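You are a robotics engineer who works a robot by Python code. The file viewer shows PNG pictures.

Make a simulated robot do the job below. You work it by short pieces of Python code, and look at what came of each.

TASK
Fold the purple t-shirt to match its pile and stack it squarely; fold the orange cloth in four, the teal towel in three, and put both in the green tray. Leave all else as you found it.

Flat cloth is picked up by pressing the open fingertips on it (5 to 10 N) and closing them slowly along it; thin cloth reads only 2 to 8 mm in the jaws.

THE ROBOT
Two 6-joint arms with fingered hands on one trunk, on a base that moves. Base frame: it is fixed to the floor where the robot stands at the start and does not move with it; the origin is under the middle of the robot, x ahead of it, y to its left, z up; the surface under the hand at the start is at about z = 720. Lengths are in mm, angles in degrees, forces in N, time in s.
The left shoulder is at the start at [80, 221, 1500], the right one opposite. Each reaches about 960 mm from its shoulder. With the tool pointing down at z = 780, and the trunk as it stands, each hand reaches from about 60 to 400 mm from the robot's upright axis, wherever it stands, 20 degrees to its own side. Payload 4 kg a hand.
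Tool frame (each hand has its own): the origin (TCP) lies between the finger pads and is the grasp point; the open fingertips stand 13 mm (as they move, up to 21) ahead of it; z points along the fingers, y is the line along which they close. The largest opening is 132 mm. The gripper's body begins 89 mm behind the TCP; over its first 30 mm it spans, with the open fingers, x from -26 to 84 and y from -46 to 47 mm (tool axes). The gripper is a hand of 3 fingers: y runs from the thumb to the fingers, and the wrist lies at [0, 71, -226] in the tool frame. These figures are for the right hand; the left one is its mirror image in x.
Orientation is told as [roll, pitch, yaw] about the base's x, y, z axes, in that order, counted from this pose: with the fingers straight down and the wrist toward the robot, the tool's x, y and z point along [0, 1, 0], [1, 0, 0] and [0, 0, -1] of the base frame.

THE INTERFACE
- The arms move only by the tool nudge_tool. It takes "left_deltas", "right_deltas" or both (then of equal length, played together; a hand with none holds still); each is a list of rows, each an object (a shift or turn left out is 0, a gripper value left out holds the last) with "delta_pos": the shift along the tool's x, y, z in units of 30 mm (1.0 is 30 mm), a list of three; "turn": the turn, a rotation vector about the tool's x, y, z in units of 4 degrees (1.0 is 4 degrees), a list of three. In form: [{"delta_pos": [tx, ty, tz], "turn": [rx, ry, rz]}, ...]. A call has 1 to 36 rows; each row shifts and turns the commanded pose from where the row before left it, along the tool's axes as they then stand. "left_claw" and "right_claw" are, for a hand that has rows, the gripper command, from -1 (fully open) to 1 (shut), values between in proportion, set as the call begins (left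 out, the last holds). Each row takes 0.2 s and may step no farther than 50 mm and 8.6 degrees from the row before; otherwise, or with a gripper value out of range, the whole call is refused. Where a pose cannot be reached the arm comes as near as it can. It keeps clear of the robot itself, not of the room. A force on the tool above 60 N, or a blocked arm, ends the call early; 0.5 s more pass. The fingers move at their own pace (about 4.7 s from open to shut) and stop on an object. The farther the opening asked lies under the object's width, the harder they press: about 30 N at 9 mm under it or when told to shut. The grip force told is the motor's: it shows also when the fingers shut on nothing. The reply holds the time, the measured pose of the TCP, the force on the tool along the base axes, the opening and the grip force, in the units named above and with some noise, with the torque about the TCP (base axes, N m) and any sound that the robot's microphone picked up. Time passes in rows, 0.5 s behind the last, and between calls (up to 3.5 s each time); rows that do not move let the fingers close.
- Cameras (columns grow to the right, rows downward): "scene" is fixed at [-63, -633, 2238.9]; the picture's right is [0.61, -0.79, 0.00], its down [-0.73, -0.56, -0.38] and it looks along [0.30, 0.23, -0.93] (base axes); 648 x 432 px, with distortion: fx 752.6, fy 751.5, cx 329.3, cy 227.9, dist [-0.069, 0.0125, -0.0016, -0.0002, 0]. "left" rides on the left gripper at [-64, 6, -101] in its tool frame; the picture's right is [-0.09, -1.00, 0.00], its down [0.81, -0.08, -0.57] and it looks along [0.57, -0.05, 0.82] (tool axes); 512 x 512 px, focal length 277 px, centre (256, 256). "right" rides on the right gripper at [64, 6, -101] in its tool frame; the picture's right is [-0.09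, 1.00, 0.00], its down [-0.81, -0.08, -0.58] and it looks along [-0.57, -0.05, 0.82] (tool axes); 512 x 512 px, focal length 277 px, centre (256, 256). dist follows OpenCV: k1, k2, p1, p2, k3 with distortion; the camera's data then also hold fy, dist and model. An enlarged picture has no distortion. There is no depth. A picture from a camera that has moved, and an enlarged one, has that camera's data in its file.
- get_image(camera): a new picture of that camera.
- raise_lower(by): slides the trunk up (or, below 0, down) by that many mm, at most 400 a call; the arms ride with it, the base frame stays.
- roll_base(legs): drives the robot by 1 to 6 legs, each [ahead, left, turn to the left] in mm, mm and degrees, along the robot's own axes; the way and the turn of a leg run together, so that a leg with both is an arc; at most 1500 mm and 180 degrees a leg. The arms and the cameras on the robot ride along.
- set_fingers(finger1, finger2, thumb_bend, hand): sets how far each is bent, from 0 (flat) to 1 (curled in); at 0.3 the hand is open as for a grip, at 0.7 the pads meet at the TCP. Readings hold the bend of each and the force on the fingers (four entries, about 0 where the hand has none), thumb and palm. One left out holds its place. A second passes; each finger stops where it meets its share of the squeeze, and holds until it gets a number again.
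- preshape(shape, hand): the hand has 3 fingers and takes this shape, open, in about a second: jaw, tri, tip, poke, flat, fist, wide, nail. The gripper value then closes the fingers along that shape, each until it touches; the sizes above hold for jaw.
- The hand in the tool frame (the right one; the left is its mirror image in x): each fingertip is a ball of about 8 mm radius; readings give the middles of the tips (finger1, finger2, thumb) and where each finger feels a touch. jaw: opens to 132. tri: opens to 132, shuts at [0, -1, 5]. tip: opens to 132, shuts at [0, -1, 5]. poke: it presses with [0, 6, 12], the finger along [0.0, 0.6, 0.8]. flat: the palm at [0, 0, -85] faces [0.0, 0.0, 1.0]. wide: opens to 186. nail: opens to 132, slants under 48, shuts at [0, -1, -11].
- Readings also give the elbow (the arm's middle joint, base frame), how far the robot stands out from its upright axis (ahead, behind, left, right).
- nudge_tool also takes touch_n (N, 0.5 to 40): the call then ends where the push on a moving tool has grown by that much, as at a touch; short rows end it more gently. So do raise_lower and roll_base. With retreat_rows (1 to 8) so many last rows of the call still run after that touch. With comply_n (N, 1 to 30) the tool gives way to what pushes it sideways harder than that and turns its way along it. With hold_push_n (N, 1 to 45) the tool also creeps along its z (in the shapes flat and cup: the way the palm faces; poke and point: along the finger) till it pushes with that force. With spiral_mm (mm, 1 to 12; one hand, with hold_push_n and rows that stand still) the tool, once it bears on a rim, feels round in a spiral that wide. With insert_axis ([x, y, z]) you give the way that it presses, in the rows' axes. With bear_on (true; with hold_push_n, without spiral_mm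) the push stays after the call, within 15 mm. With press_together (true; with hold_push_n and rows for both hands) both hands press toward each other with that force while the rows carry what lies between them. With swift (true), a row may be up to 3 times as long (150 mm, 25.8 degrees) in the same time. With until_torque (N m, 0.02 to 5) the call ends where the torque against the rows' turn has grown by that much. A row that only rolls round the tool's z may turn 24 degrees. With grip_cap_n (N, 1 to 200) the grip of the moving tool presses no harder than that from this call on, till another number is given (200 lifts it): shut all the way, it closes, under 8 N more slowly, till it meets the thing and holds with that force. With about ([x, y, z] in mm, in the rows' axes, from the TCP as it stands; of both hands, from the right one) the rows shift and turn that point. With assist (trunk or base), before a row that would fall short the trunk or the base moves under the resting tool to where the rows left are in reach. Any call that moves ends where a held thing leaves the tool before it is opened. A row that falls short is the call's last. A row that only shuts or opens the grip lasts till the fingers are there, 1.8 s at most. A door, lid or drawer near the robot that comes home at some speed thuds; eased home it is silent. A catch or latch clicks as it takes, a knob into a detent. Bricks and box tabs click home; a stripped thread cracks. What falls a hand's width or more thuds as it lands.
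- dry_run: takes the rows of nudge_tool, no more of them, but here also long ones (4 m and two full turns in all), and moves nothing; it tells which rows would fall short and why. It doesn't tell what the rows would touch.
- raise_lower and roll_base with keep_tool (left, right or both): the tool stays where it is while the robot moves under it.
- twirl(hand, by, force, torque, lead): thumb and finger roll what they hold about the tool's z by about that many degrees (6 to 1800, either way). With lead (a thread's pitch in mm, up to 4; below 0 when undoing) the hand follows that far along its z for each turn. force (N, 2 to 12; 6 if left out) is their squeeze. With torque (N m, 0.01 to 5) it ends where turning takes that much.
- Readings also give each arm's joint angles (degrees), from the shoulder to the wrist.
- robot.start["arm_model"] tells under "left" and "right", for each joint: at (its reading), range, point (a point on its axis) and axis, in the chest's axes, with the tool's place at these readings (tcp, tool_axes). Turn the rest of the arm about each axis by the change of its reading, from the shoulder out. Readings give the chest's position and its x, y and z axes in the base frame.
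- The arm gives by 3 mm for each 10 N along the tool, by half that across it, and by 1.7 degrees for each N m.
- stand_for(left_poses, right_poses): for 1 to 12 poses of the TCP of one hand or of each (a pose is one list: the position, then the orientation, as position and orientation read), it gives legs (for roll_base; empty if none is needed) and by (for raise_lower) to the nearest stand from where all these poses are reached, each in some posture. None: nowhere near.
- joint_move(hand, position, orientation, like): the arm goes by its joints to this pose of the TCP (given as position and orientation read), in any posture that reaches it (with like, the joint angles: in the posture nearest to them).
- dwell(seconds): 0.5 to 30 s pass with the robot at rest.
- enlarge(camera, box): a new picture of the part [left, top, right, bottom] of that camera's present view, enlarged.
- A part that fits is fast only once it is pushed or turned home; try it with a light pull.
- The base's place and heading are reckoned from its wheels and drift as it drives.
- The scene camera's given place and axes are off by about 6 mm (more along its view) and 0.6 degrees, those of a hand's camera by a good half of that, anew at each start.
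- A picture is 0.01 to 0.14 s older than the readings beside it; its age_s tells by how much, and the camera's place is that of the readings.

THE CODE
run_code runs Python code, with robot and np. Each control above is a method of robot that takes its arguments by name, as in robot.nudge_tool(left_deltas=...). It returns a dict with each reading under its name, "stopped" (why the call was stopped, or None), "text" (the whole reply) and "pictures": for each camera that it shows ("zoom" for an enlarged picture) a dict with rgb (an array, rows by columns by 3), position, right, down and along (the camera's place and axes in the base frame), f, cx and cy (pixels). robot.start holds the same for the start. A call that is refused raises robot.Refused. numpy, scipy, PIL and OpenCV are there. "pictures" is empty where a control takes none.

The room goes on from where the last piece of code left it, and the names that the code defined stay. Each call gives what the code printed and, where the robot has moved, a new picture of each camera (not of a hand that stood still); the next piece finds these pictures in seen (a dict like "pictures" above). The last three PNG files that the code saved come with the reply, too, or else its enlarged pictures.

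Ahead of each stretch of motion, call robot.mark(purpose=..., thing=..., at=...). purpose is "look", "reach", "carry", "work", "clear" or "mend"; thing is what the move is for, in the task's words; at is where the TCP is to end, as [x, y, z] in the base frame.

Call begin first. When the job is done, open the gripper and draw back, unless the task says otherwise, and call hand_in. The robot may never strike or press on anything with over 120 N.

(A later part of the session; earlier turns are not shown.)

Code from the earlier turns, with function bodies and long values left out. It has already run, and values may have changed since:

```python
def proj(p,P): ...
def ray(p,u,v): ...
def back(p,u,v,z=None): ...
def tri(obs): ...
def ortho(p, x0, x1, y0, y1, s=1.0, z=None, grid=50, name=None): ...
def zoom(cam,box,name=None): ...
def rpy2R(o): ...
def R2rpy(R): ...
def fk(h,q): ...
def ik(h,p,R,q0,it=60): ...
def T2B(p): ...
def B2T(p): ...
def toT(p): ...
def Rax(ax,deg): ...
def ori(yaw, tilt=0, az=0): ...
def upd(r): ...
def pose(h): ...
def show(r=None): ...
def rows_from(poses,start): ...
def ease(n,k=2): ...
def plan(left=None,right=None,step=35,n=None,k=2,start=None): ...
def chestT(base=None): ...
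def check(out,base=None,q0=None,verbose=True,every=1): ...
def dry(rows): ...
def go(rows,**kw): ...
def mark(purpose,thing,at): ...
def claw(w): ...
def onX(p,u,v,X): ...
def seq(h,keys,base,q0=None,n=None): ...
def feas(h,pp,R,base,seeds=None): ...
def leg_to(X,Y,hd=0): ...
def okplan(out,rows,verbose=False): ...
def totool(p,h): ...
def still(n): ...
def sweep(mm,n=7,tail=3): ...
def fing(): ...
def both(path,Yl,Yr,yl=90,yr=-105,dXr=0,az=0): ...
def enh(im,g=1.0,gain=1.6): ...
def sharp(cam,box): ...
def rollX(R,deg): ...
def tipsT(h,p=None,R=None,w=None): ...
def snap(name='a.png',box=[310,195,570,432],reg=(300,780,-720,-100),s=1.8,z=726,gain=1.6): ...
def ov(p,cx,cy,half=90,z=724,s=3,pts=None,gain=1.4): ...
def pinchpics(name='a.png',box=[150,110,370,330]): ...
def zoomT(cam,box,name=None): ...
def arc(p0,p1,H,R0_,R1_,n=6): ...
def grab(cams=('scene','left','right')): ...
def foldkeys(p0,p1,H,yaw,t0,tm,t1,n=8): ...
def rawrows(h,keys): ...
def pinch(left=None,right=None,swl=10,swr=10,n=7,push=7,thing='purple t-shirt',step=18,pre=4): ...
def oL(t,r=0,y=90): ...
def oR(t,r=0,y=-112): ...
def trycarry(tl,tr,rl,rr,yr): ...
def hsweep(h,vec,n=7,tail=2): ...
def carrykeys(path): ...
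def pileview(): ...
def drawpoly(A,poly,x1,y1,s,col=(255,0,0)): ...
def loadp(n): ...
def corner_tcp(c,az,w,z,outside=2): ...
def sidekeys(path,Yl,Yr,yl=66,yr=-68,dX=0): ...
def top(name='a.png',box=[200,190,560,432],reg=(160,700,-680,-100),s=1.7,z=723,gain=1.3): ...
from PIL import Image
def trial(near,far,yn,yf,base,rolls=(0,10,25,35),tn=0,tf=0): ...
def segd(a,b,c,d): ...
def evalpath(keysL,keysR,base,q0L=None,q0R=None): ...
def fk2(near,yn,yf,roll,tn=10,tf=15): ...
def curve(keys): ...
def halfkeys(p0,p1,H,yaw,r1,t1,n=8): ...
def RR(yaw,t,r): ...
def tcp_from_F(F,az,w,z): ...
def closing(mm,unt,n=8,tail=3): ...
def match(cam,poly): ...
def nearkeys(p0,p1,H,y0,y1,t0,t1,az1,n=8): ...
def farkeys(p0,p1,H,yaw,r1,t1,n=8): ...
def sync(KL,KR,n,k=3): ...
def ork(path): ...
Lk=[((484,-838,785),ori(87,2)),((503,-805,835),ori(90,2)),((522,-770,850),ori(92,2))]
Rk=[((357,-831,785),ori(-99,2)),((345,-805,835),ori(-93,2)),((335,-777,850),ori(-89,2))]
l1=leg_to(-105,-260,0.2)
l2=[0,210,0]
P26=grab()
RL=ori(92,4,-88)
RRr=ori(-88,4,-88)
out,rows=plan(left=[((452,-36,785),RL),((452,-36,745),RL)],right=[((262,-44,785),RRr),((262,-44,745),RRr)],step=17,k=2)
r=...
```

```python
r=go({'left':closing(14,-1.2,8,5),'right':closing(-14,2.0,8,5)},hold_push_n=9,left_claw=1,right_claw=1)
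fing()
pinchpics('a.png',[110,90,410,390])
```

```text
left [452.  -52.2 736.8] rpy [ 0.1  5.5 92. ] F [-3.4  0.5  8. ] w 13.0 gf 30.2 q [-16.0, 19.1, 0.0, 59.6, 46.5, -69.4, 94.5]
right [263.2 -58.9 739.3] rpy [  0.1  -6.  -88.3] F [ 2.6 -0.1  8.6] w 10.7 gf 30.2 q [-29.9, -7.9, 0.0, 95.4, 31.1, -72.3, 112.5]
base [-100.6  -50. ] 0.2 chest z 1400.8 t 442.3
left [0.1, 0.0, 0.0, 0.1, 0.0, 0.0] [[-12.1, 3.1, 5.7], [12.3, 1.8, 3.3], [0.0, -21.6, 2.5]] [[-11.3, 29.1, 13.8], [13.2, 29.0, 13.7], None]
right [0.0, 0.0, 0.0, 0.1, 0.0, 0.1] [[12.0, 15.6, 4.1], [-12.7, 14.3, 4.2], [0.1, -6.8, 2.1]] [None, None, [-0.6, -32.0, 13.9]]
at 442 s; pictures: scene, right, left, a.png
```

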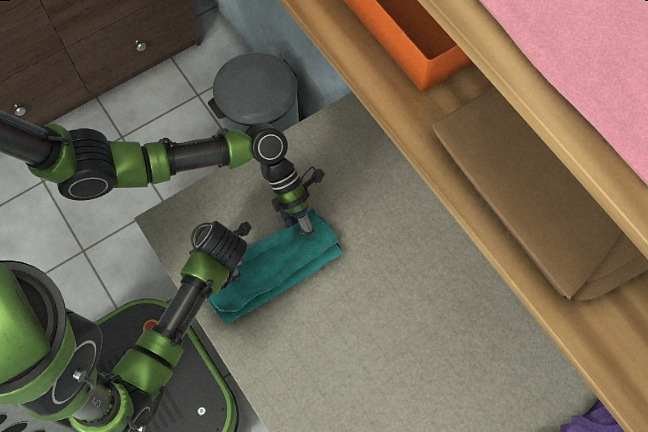

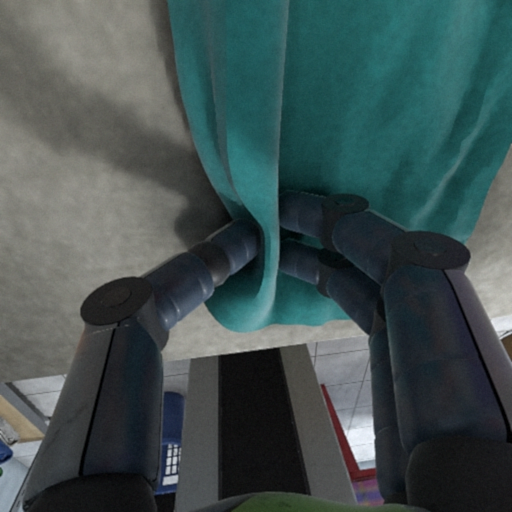

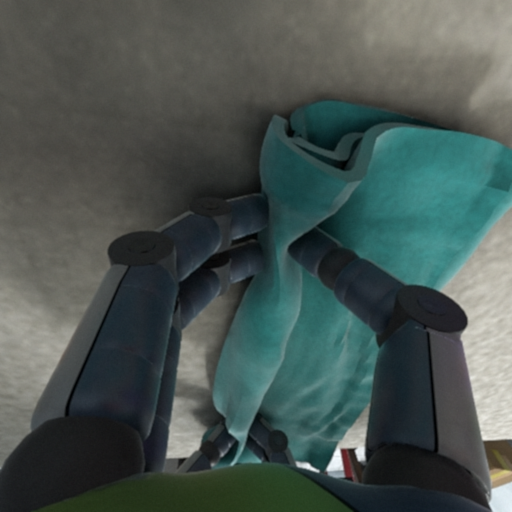

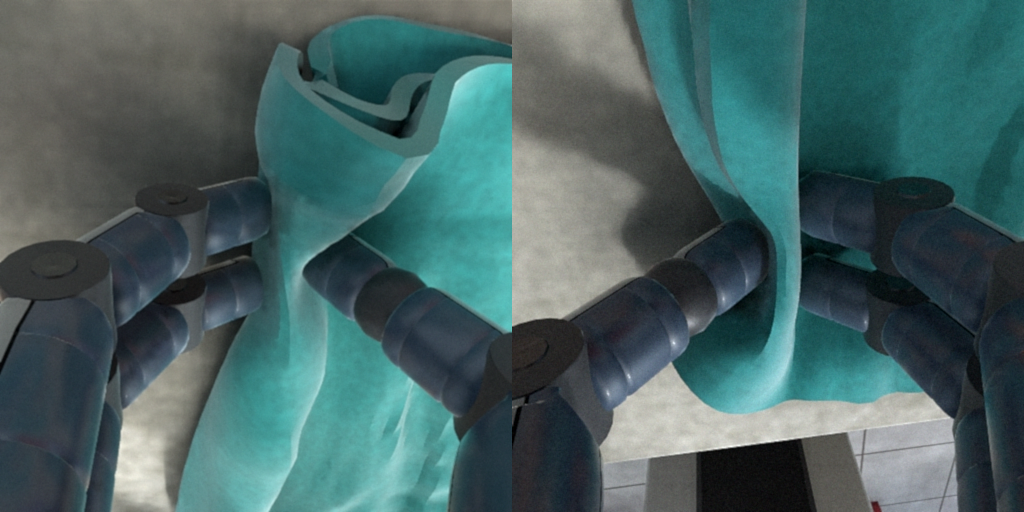

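```python
Lk=[((452,-56,775),ori(92,4,-88)),((452,-78,840),ori(92,3)),((452,-100,908),ori(92,6))]
Rk=[((263,-63,777),ori(-88,4,-88)),((263,-85,842),ori(-88,3)),((263,-107,910),ori(-88,6))]
out,rows=plan(left=Lk,right=Rk,step=20,k=3)
if okplan(out,rows,True):
    mark('carry','teal towel',(510,-755,750))
    r=go(rows)
    P27=grab()
    Image.fromarray(enh(np.hstack([P27['left']['rgb'],P27['right']['rgb']]),gain=1.4)).resize((1536,768),Image.LANCZOS).save('h.png')
    z=zoomT('scene',[170,150,400,350]);Image.fromarray(enh(z['rgb'],gain=1.5)).resize((1296,864),Image.LANCZOS).save('a.png')
```

```text
l 0 [452. -52. 742.] q [-16.  19.  60.  46. -70.  95.] e 0.0 elb [ 133.  130. 1060.] wr [449.  39. 960.]
l 3 [452. -58. 786.] q [-18.  18.  70.  42. -75. 103.] e 0.0 elb [ 123.  129. 1056.] wr [ 447.   25. 1007.]
l 6 [452. -79. 842.] q [-22.  18.  80.  36. -79. 112.] e 0.0 elb [ 118.  119. 1055.] wr [ 437.   -8. 1067.]
l 9 [452. -95. 894.] q [-24.  18.  88.  34. -83. 117.] e 0.3 elb [ 119.  113. 1057.] wr [ 428.  -25. 1118.]
l 11 [ 452. -100.  908.] q [-25.  19.  90.  33. -84. 118.] e 0.0 elb [ 120.  110. 1058.] wr [ 426.  -29. 1132.]
r 0 [263. -59. 744.] q [-29.  -8.  96.  32. -73. 112.] e 0.0 elb [ -33. -274. 1025.] wr [ 264. -107.  976.]
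r 3 [263. -65. 788.] q [-27. -10. 105.  33. -79. 113.] e 0.0 elb [ -44. -278. 1025.] wr [ 263. -123. 1017.]
r 6 [263. -86. 844.] q [-22. -13. 116.  36. -86. 112.] e 0.0 elb [ -63. -284. 1027.] wr [ 253. -156. 1070.]
r 9 [ 263. -103.  896.] q [-19. -13. 125.  36. -93. 114.] e 0.0 elb [ -68. -283. 1028.] wr [ 244. -173. 1121.]
r 11 [ 263. -107.  910.] q [-19. -13. 128.  36. -94. 114.] e 0.0 elb [ -68. -283. 1028.] wr [ 242. -178. 1135.]
rows 12 ik err 0.3 max joint step 4.4 dry: every row is in reach
left [ 452.1 -101.   904.4] rpy [-5.9 -0.3 92. ] F [-1.   0.8 -1.7] w 12.2 gf 29.7 q [-24.9, 18.2, 0.0, 90.6, 32.5, -84.5, 118.5]
right [ 262.6 -108.6  905.8] rpy [  5.6   0.  -87.8] F [ 1.5 -0.4 -1.3] w 10.0 gf 30.6 q [-18.8, -13.9, 0.0, 127.7, 36.5, -94.2, 113.8]
base [-100.6  -49.9] 0.2 chest z 1400.7 t 445.3
at 446 s; pictures: scene, right, left, h.png, a.png
```

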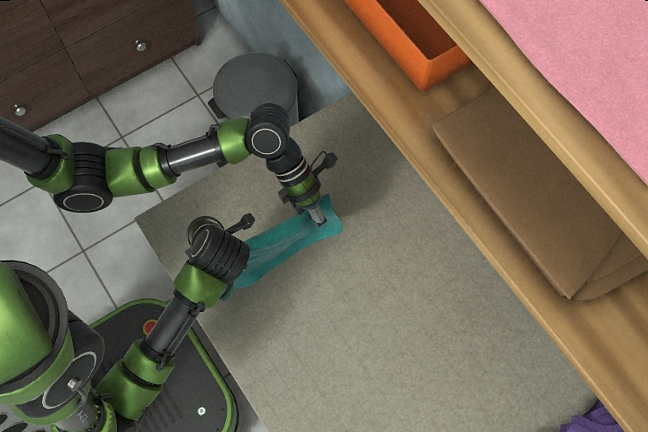

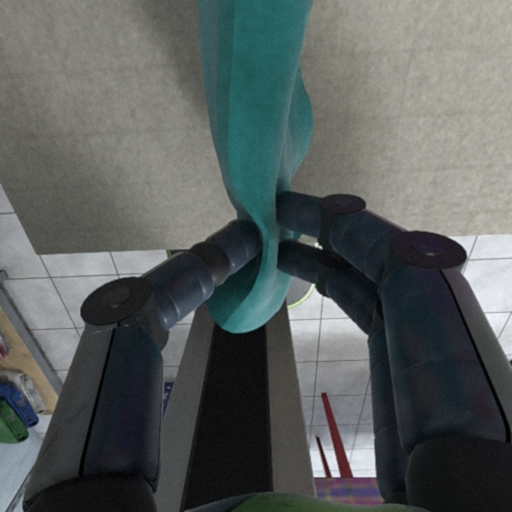

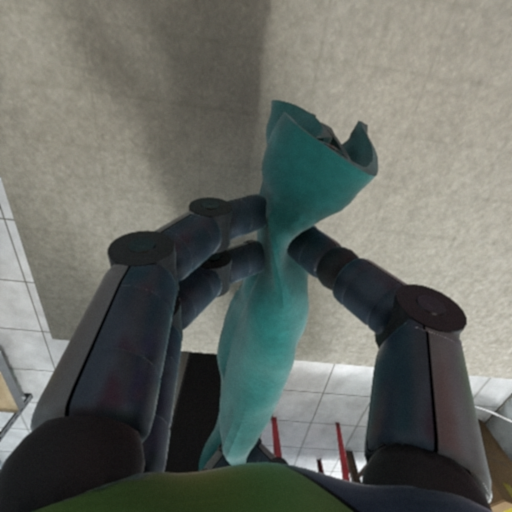

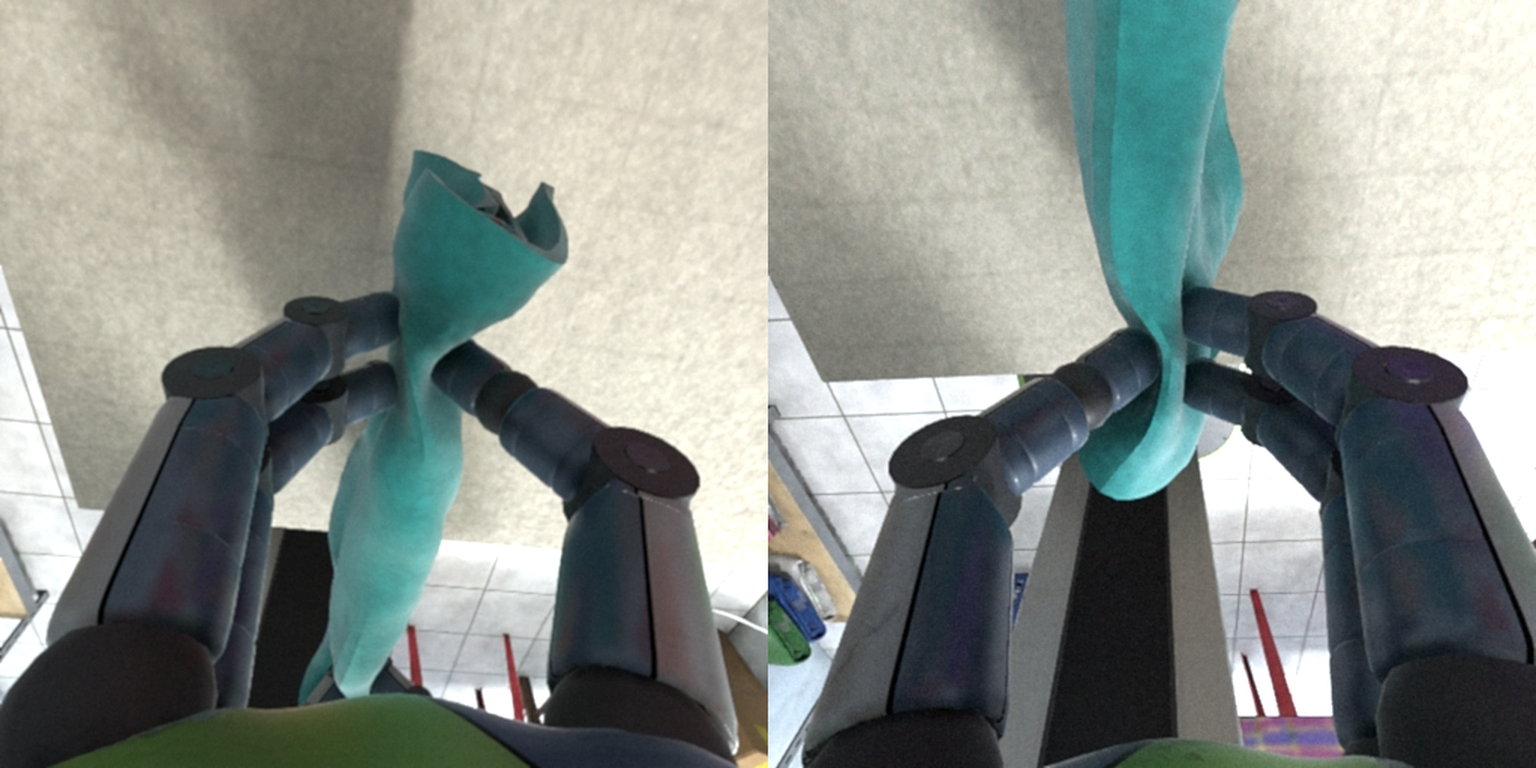

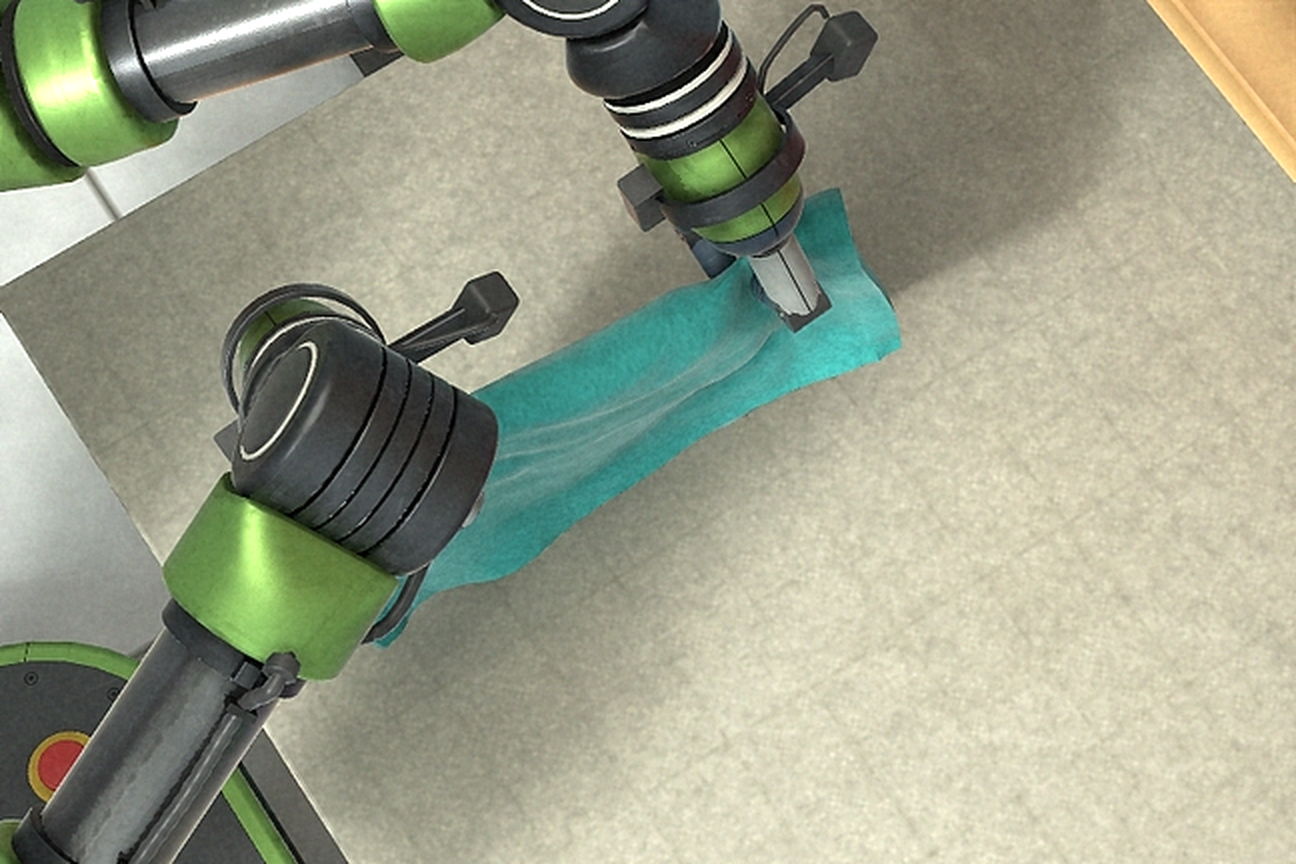

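```python
X_,e_=tri([(P27['left'],365,123),(z,441,180)]);print(X_,e_)
if X_[2]>785:
    l1=[0,-210,0]; l2=[58,-515,0]
    r=upd(robot.roll_base(legs=[l1,l2])); show(r); print(r['stopped'])
    P28=grab()
    Image.fromarray(enh(np.hstack([P28['left']['rgb'],P28['right']['rgb']]),gain=1.2)).resize((1536,768),Image.LANCZOS).save('h.png')
    Image.fromarray(np.hstack([enh(ortho(P28['left'],220,640,-1130,-660,1.5,z=zz,grid=50),gain=1.3) for zz in(726,772)])).save('a.png')
    Image.fromarray(np.hstack([enh(ortho(P28['right'],220,480,-1130,-660,1.5,z=zz,grid=50),gain=1.3) for zz in(726,772)])).save('b.png')
```

```text
[ 497.51184276 -155.51566306  836.68164557] [array([-6.9, 10.4]), array([ 6.4, -1.7])]
left [ 509.  -844.2  904.3] rpy [-5.9 -0.2 90.7] F [-1.1  0.  -1. ] w 12.2 gf 30.1 q [-24.9, 18.1, 0.0, 90.6, 32.5, -84.5, 118.5]
right [ 320.  -847.4  906.2] rpy [  5.8  -0.2 -89. ] F [ 1.  -0.4 -0.9] w 10.0 gf 29.8 q [-18.9, -13.9, 0.0, 127.8, 36.4, -94.1, 113.7]
base [ -42.1 -781. ] -1.3 chest z 1400.7 t 452.1
None
at 452 s; pictures: scene, right, left, h.png, a.png, b.png
```

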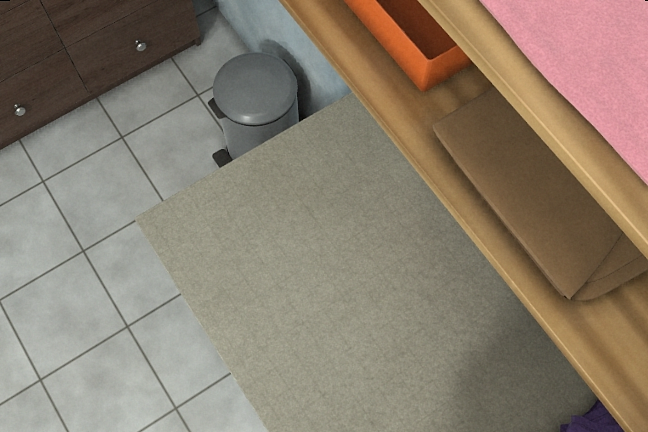

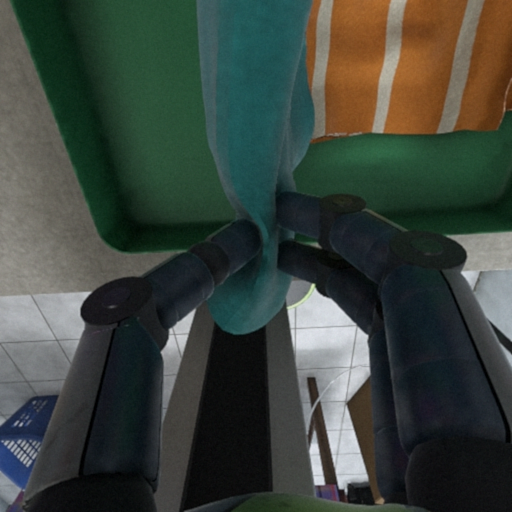

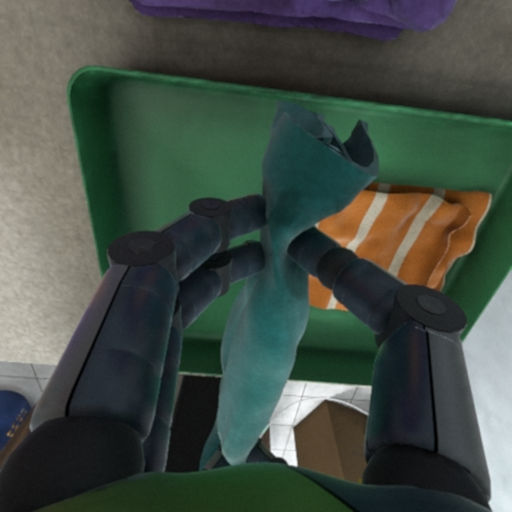

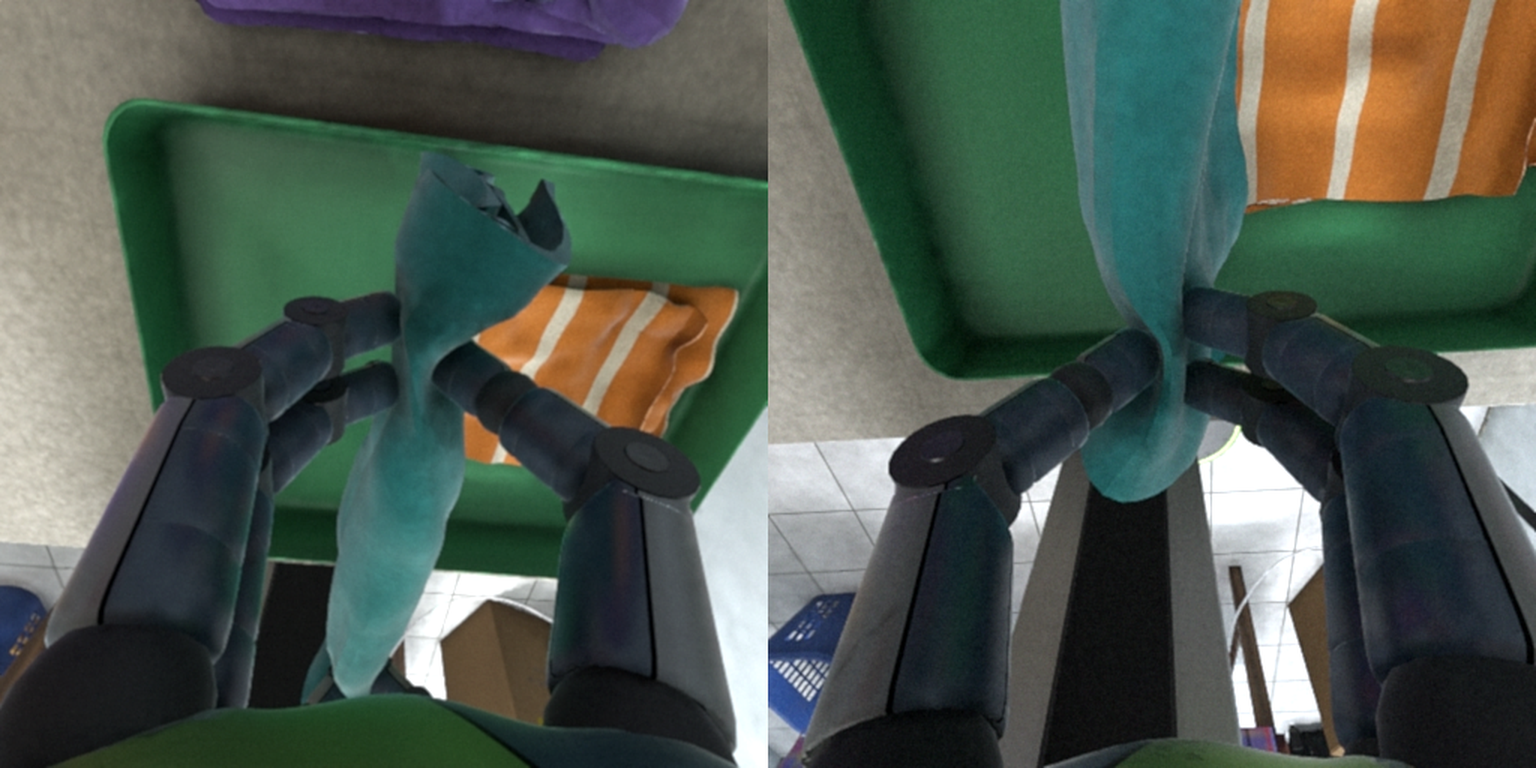

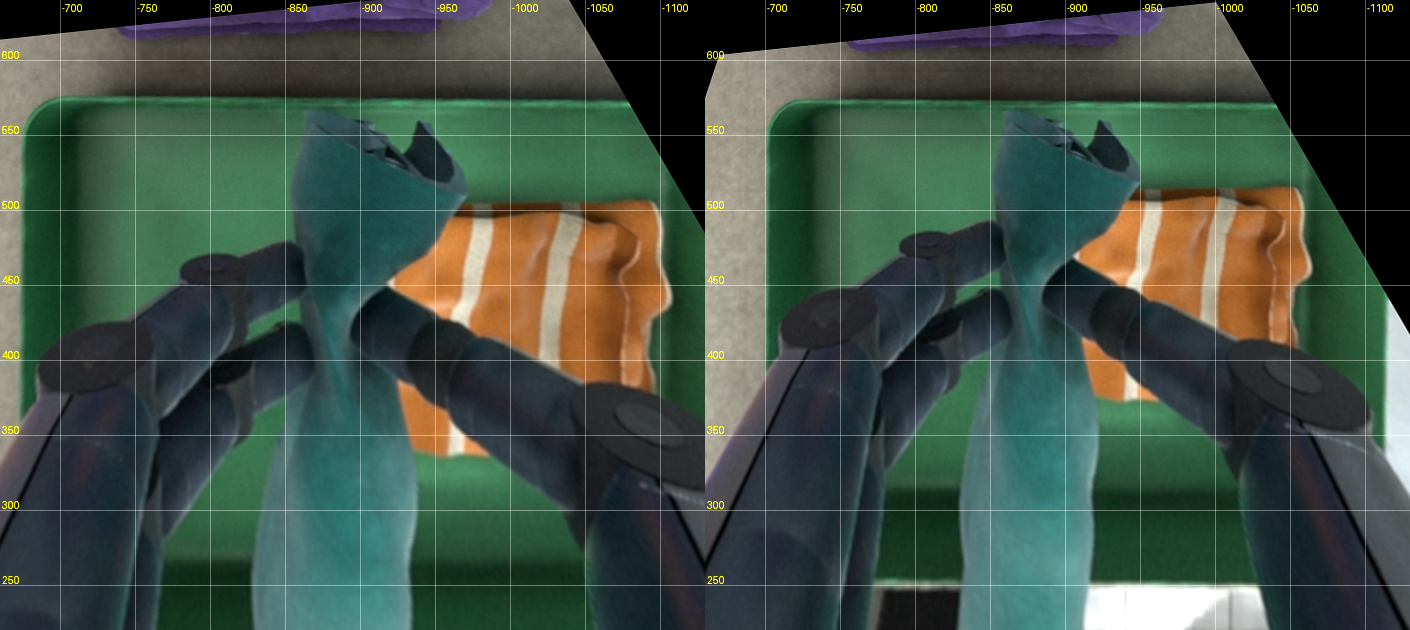

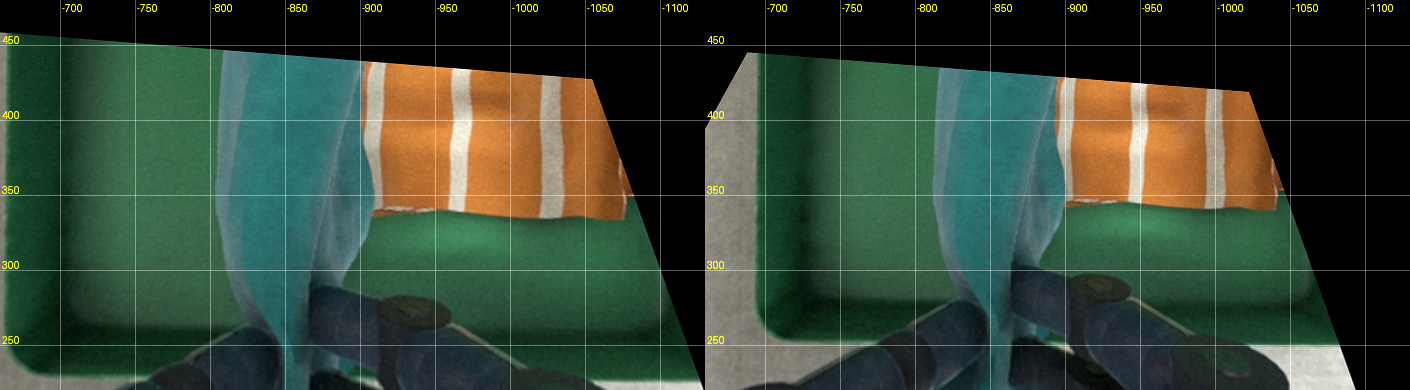

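```python
def on_tool_x(P,h,u,v,x):
    p,R=pose(h);o=R.T@(P['position']-p);d=R.T@ray(P,u,v);t=(x-o[0])/d[0];return np.round(o+t*d,1)
print('L fingers',[on_tool_x(P28['left'],'left',u,v,-21) for u,v in[(208,207),(190,207),(141,247),(109,252)]])
print('R thumb',[on_tool_x(P28['right'],'right',u,v,10) for u,v in[(205,258),(117,299),(82,310)]])
print('L fingers open44',[np.round(x,1) for x in [ (lambda P:(lambda o,d:o+d*(-21-o[0])/d[0])(np.array([-64,6,-101.]),P))(np.array([-0.09,-1,0])*(u-256)/277+np.array([0.81,-0.08,-0.57])*(v-256)/277+np.array([0.57,-0.05,0.82])) for u,v in[(142,203),(122,205),(71,250),(32,258)]]])
```

```text
L fingers [array([-21. ,  17.4,  -9.4]), array([-21. ,  23.6, -10.6]), array([-21. ,  31.5, -37.5]), array([-21. ,  38.6, -40.9])]
R thumb [array([ 10. , -15.2, -21.2]), array([ 10. , -39.4, -39.4]), array([ 10. , -48.4, -43.1])]
L fingers open44 [array([-21. ,  41.8, -12.6]), array([-21. ,  47.5, -15.4]), array([-21. ,  49.5, -42.6]), array([-21. ,  56.3, -46.9])]
at 452 s; pictures: none, as the robot has not moved
```

```python
path=[(-850,872,4,0),(-845,846,3,-3),(-818,812,2,-5),(-787,778,1,-4),(-762,753,0,0)]
Lk=[((508,Y+9,z_),rollX(ori(90.5,t),r_)) for Y,z_,t,r_ in path]
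Rk=[((323,Y+4.5,z_+1),rollX(ori(-89.5,t),r_)) for Y,z_,t,r_ in path]
out,rows=plan(left=Lk,right=Rk,step=13,k=3)
if okplan(out,rows,True):
    mark('carry','teal towel',(508,-753,753))
    r=go(rows)
    P29=grab()
    Image.fromarray(enh(np.hstack([P29['left']['rgb'],P29['right']['rgb']]),gain=1.5)).resize((1536,768),Image.LANCZOS).save('h.png')
```

```text
l 0 [ 509. -844.  901.] q [-25.  19.  89.  33. -84. 118.] e 0.1 elb [ 183. -626. 1057.] wr [ 486. -774. 1126.]
l 3 [ 508. -841.  874.] q [-24.  18.  85.  34. -82. 116.] e 0.2 elb [ 182. -624. 1057.] wr [ 491. -770. 1099.]
l 6 [ 508. -833.  839.] q [-22.  17.  80.  39. -78. 111.] e 0.2 elb [ 179. -615. 1054.] wr [ 496. -749. 1060.]
l 9 [ 508. -808.  811.] q [-18.  16.  77.  42. -77. 105.] e 0.2 elb [ 175. -604. 1051.] wr [ 499. -718. 1029.]
l 12 [ 508. -783.  783.] q [-15.  16.  72.  43. -76. 101.] e 0.2 elb [ 176. -598. 1050.] wr [ 503. -696. 1003.]
l 15 [ 508. -760.  759.] q [-14.  17.  68.  41. -76.  98.] e 0.1 elb [ 181. -596. 1052.] wr [ 506. -685.  984.]
l 17 [ 508. -753.  753.] q [-14.  17.  67.  40. -75.  98.] e 0.0 elb [ 183. -595. 1053.] wr [ 507. -682.  979.]
r 0 [ 320. -847.  903.] q [-18. -14. 127.  37. -94. 113.] e 0.0 elb [  -15. -1015.  1028.] wr [ 299. -918. 1128.]
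r 3 [ 323. -846.  876.] q [-18. -13. 122.  37. -91. 112.] e 0.2 elb [  -15. -1014.  1028.] wr [ 307. -916. 1101.]
r 6 [ 323. -837.  840.] q [-22. -12. 116.  33. -87. 112.] e 0.2 elb [   -7. -1015.  1027.] wr [ 312. -895. 1069.]
r 9 [ 323. -813.  812.] q [-27. -10. 110.  31. -82. 115.] e 0.2 elb [    6. -1013.  1026.] wr [ 316. -863. 1043.]
r 12 [ 323. -788.  785.] q [-30.  -8. 103.  32. -77. 116.] e 0.2 elb [   18. -1008.  1025.] wr [ 319. -842. 1015.]
r 15 [ 323. -764.  760.] q [-32.  -7.  97.  35. -72. 114.] e 0.2 elb [   27. -1003.  1025.] wr [ 322. -831.  987.]
r 17 [ 323. -757.  754.] q [-32.  -6.  95.  36. -70. 113.] e 0.0 elb [   30. -1002.  1025.] wr [ 324. -828.  980.]
rows 18 ik err 0.3 max joint step 2.2 dry: every row is in reach
left [ 508.3 -754.   753. ] rpy [ 0.   0.1 90.4] F [ 0.3 -0.3 -0.8] w 12.2 gf 30.0 q [-13.5, 16.3, 0.0, 68.0, 39.9, -75.8, 97.9]
right [ 323.3 -759.   754.3] rpy [  0.    0.2 -89.6] F [ 0.6 -0.1  0.2] w 9.8 gf 29.4 q [-32.1, -6.7, 0.0, 95.8, 36.2, -70.1, 113.6]
base [ -42.1 -781.3] -1.3 chest z 1400.7 t 460.2
at 460 s; pictures: scene, right, left, h.png
```

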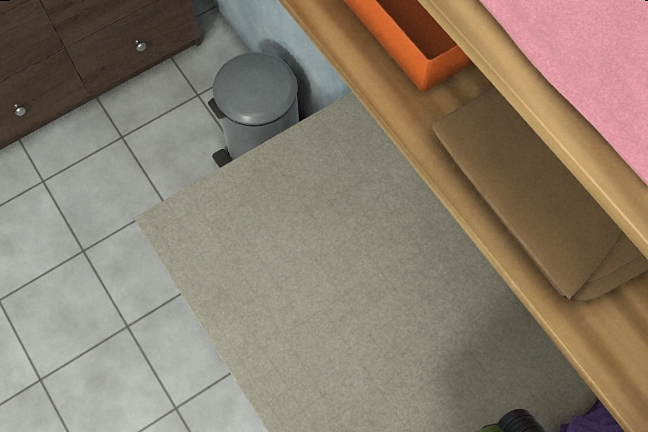

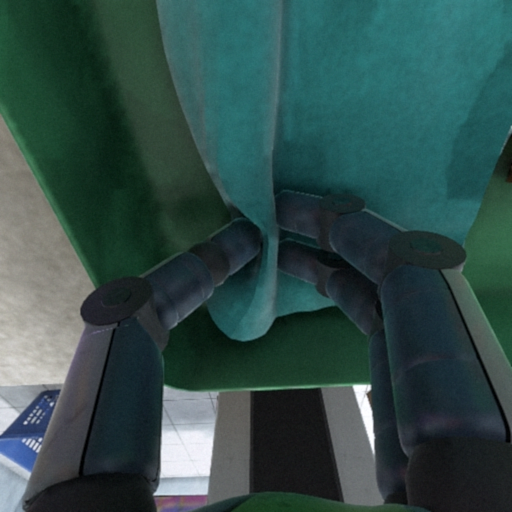

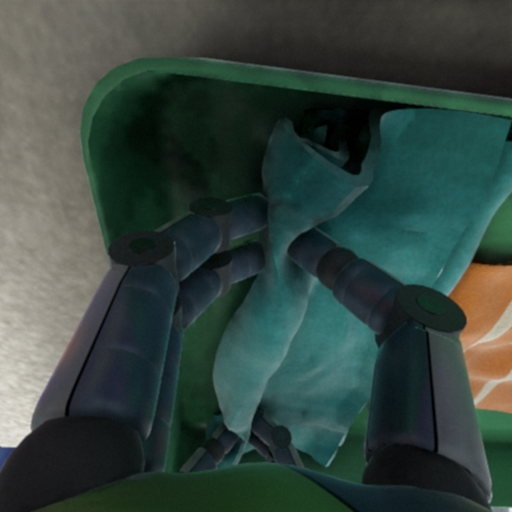

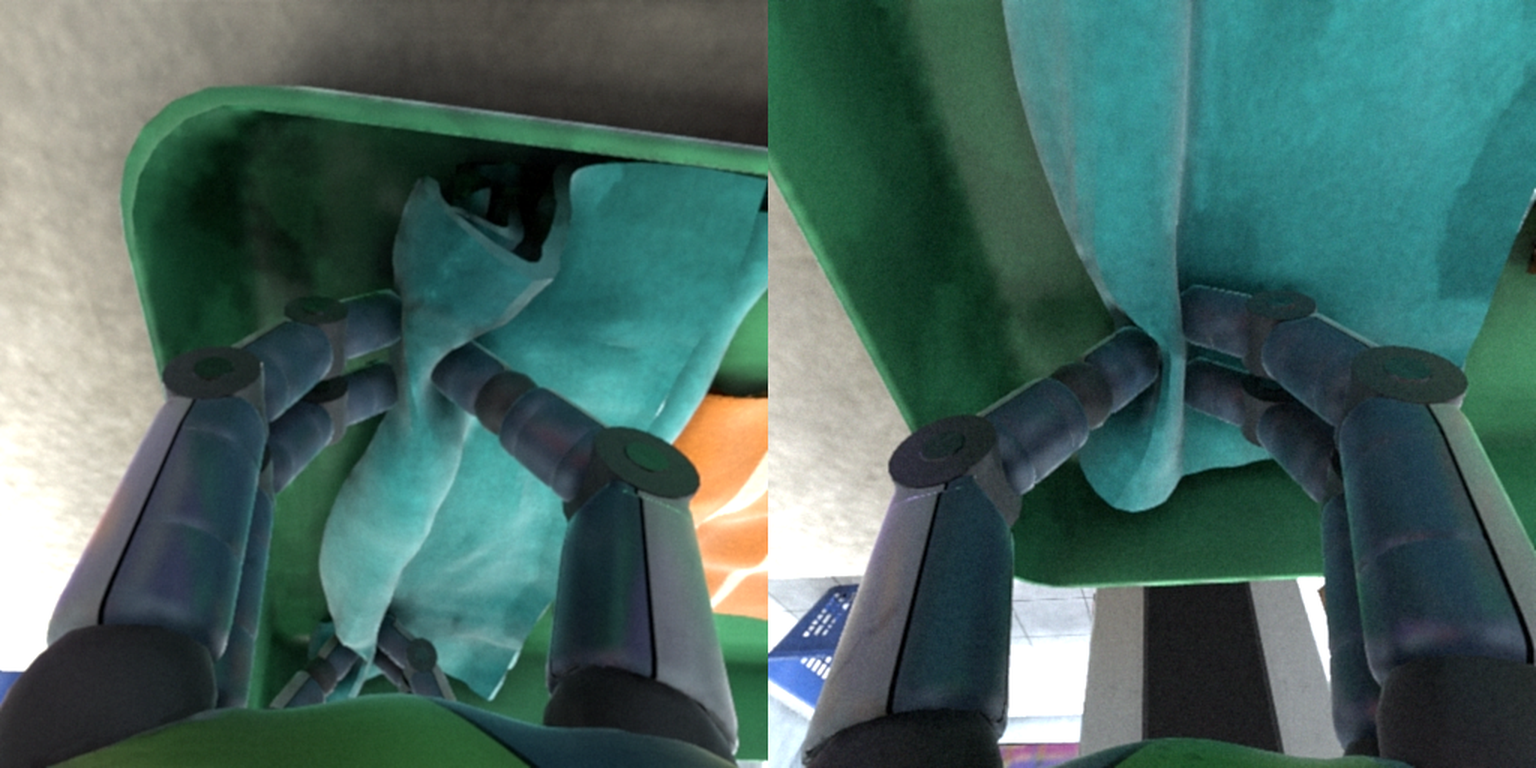

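```python
Lk=[((508,-751,760),ori(90.5)),((508,-744,772),ori(90.5)),((508,-738,790),ori(90.5)),((508,-745,830),ori(90.5,2))]
Rk=[((323,-755,761),ori(-89.5)),((323,-746,772),ori(-89.5)),((323,-739,790),ori(-89.5)),((323,-746,830),ori(-89.5,2))]
out,rows=sync(Lk,Rk,10,2)
rows={h:still(3)+v for h,v in rows.items()}
if okplan(out,rows):
    mark('clear','teal towel',(508,-745,830))
    r=go(rows,left_claw=claw(30),right_claw=claw(30))
    P30=grab()
    Image.fromarray(enh(np.hstack([P30['left']['rgb'],P30['right']['rgb']]),gain=1.5)).resize((1536,768),Image.LANCZOS).save('h.png')
    Image.fromarray(np.hstack([enh(ortho(P30[c],230,600,-1000,-660,1.9,z=738,grid=50),gain=1.5) for c in('left','right')])).save('a.png')
```

```text
rows 13 ik err 0.2 max joint step 3.8 dry: every row is in reach
left [ 507.2 -744.9  829.7] rpy [-2.  -0.4 90.5] F [ 0.4  0.3 -0.6] w 29.1 gf 0.0 q [-13.0, 13.3, 0.0, 85.0, 37.7, -85.7, 105.3]
right [ 323.1 -744.   829.9] rpy [  1.9  -0.1 -89.5] F [ 0.  -0.3 -0.4] w 29.8 gf 0.0 q [-35.1, -6.6, 0.0, 108.3, 32.2, -77.7, 122.5]
base [ -42.1 -781.3] -1.3 chest z 1400.7 t 464.6
at 465 s; pictures: scene, right, left, h.png, a.png
```

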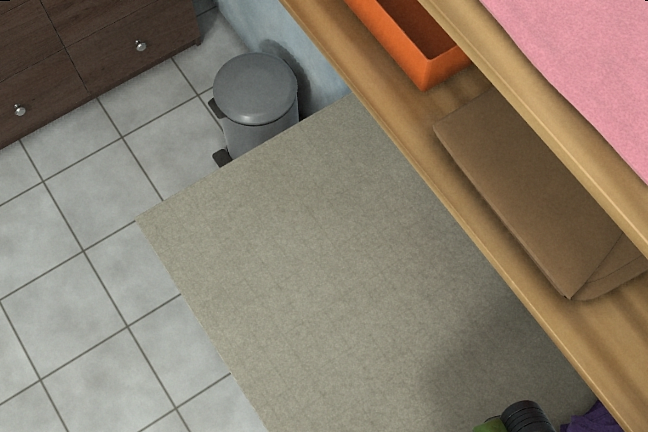

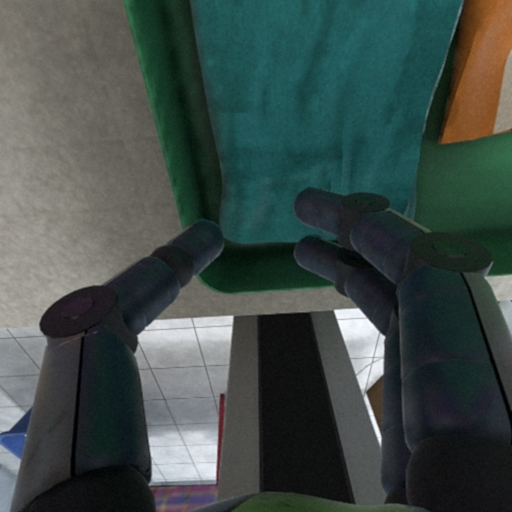

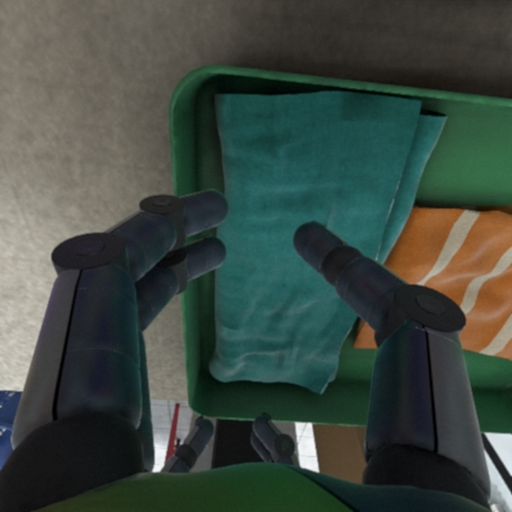

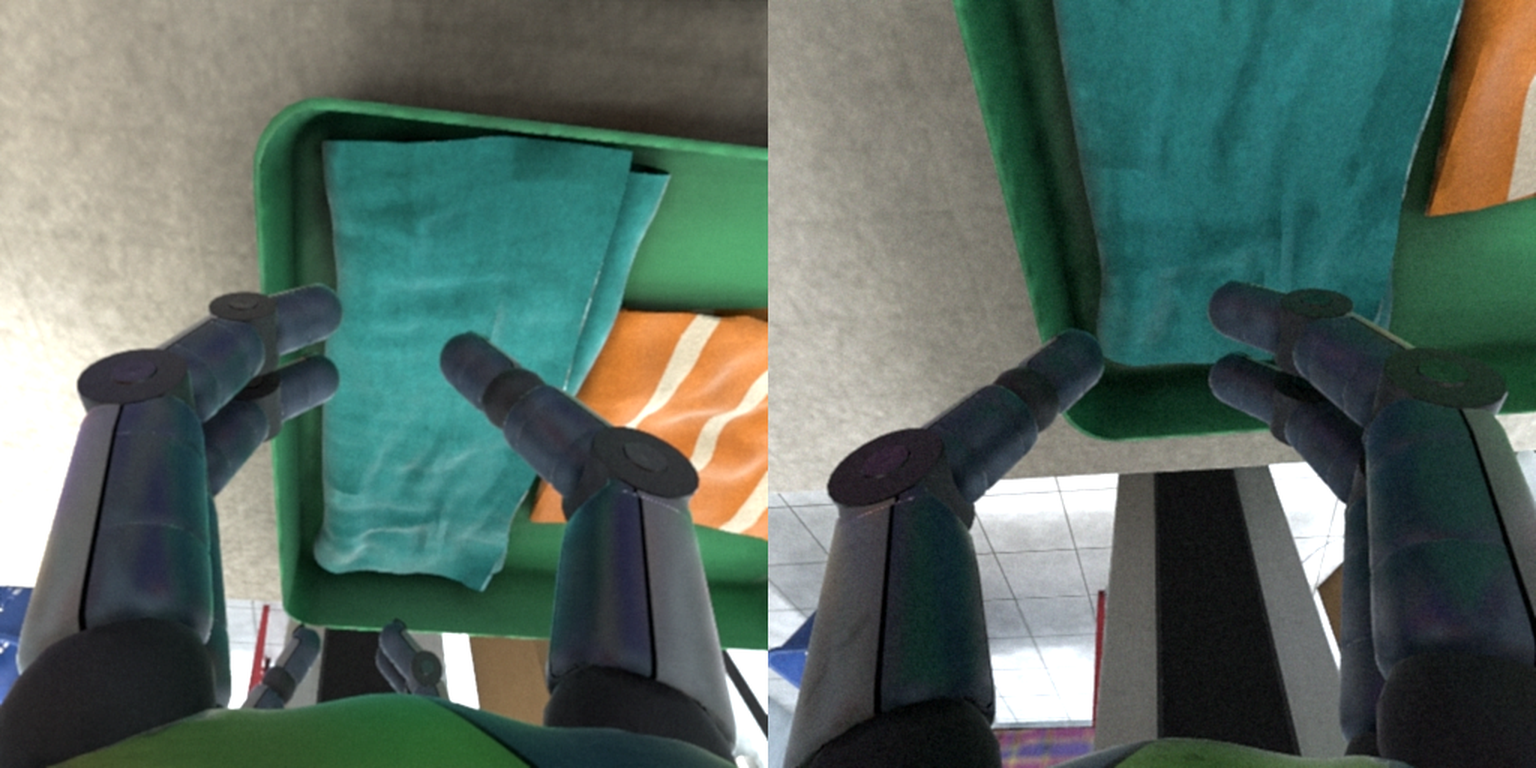

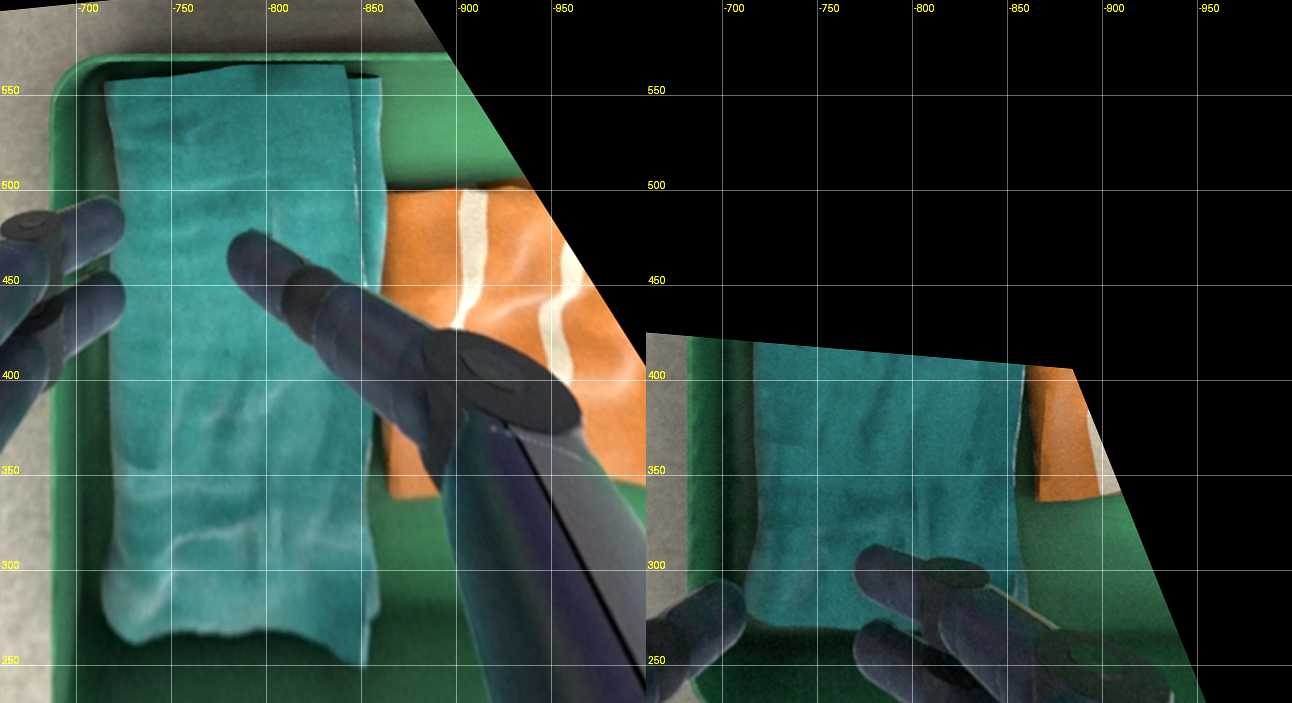

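```python
Lk=[((520,-780,910),ori(90,16)),((545,-830,1010),ori(90,35))]
Rk=[((330,-810,910),ori(-90,14)),((345,-950,1000),ori(-90,30))]
out,rows=plan(left=Lk,right=Rk,step=30,k=3)
if okplan(out,rows,True):
    mark('clear','teal towel',(545,-830,1010))
    r=go(rows,left_claw=-1,right_claw=-1)
    P31=grab()
    Image.fromarray(enh(np.hstack([P31['left']['rgb'],P31['right']['rgb']]),gain=1.4)).resize((1536,768),Image.LANCZOS).save('h.png')
```

```text
l 0 [ 508. -747.  834.] q [-13.  14.  85.  37. -85. 106.] e 0.0 elb [ 164. -591. 1045.] wr [ 496. -678. 1060.]
l 3 [ 514. -765.  876.] q [-16.  12.  94.  35. -84. 107.] e 0.0 elb [ 151. -593. 1041.] wr [ 474. -695. 1098.]
l 6 [ 524. -790.  931.] q [-20.  11. 103.  30. -82. 109.] e 0.0 elb [ 142. -599. 1039.] wr [ 448. -719. 1143.]
l 9 [ 537. -816.  984.] q [-25.  11. 109.  25. -78. 109.] e 0.0 elb [ 142. -608. 1040.] wr [ 425. -746. 1179.]
l 12 [ 545. -830. 1010.] q [-27.  12. 111.  22. -76. 109.] e 0.0 elb [ 144. -614. 1042.] wr [ 416. -759. 1195.]
r 0 [ 323. -748.  836.] q [-34.  -7. 110.  32. -78. 122.] e 0.1 elb [   27. -1005.  1024.] wr [ 313. -818. 1061.]
r 3 [ 327. -785.  885.] q [-31. -12. 122.  30. -82. 119.] e 0.0 elb [   -2. -1021.  1026.] wr [ 289. -856. 1107.]
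r 6 [ 334. -844.  938.] q [-22. -18. 134.  31. -86. 110.] e 0.0 elb [  -39. -1028.  1032.] wr [ 263. -914. 1152.]
r 9 [ 341. -912.  982.] q [ -6. -22. 143.  38. -91.  97.] e 0.0 elb [  -69. -1010.  1039.] wr [ 242. -983. 1185.]
r 12 [ 345. -950. 1000.] q [  5. -22. 146.  43. -96.  88.] e 0.1 elb [ -73. -990. 1040.] wr [  232. -1021.  1195.]
rows 13 ik err 0.3 max joint step 6.1 dry: every row is in reach
left [ 545.  -829.6 1010.4] rpy [-34.8   0.2  90.1] F [-0.2  2.3 -2.7] w 130.7 gf 0.1 q [-26.8, 11.6, 0.0, 111.5, 21.9, -76.3, 109.2]
right [ 344.5 -950.  1000.1] rpy [ 30.    0.1 -89.8] F [-1.4 -0.5 -1.3] w 130.9 gf 0.0 q [4.1, -22.7, 0.0, 146.0, 42.9, -95.5, 88.6]
base [ -42.1 -781.3] -1.3 chest z 1400.7 t 467.6
at 468 s; pictures: scene, right, left, h.png
```

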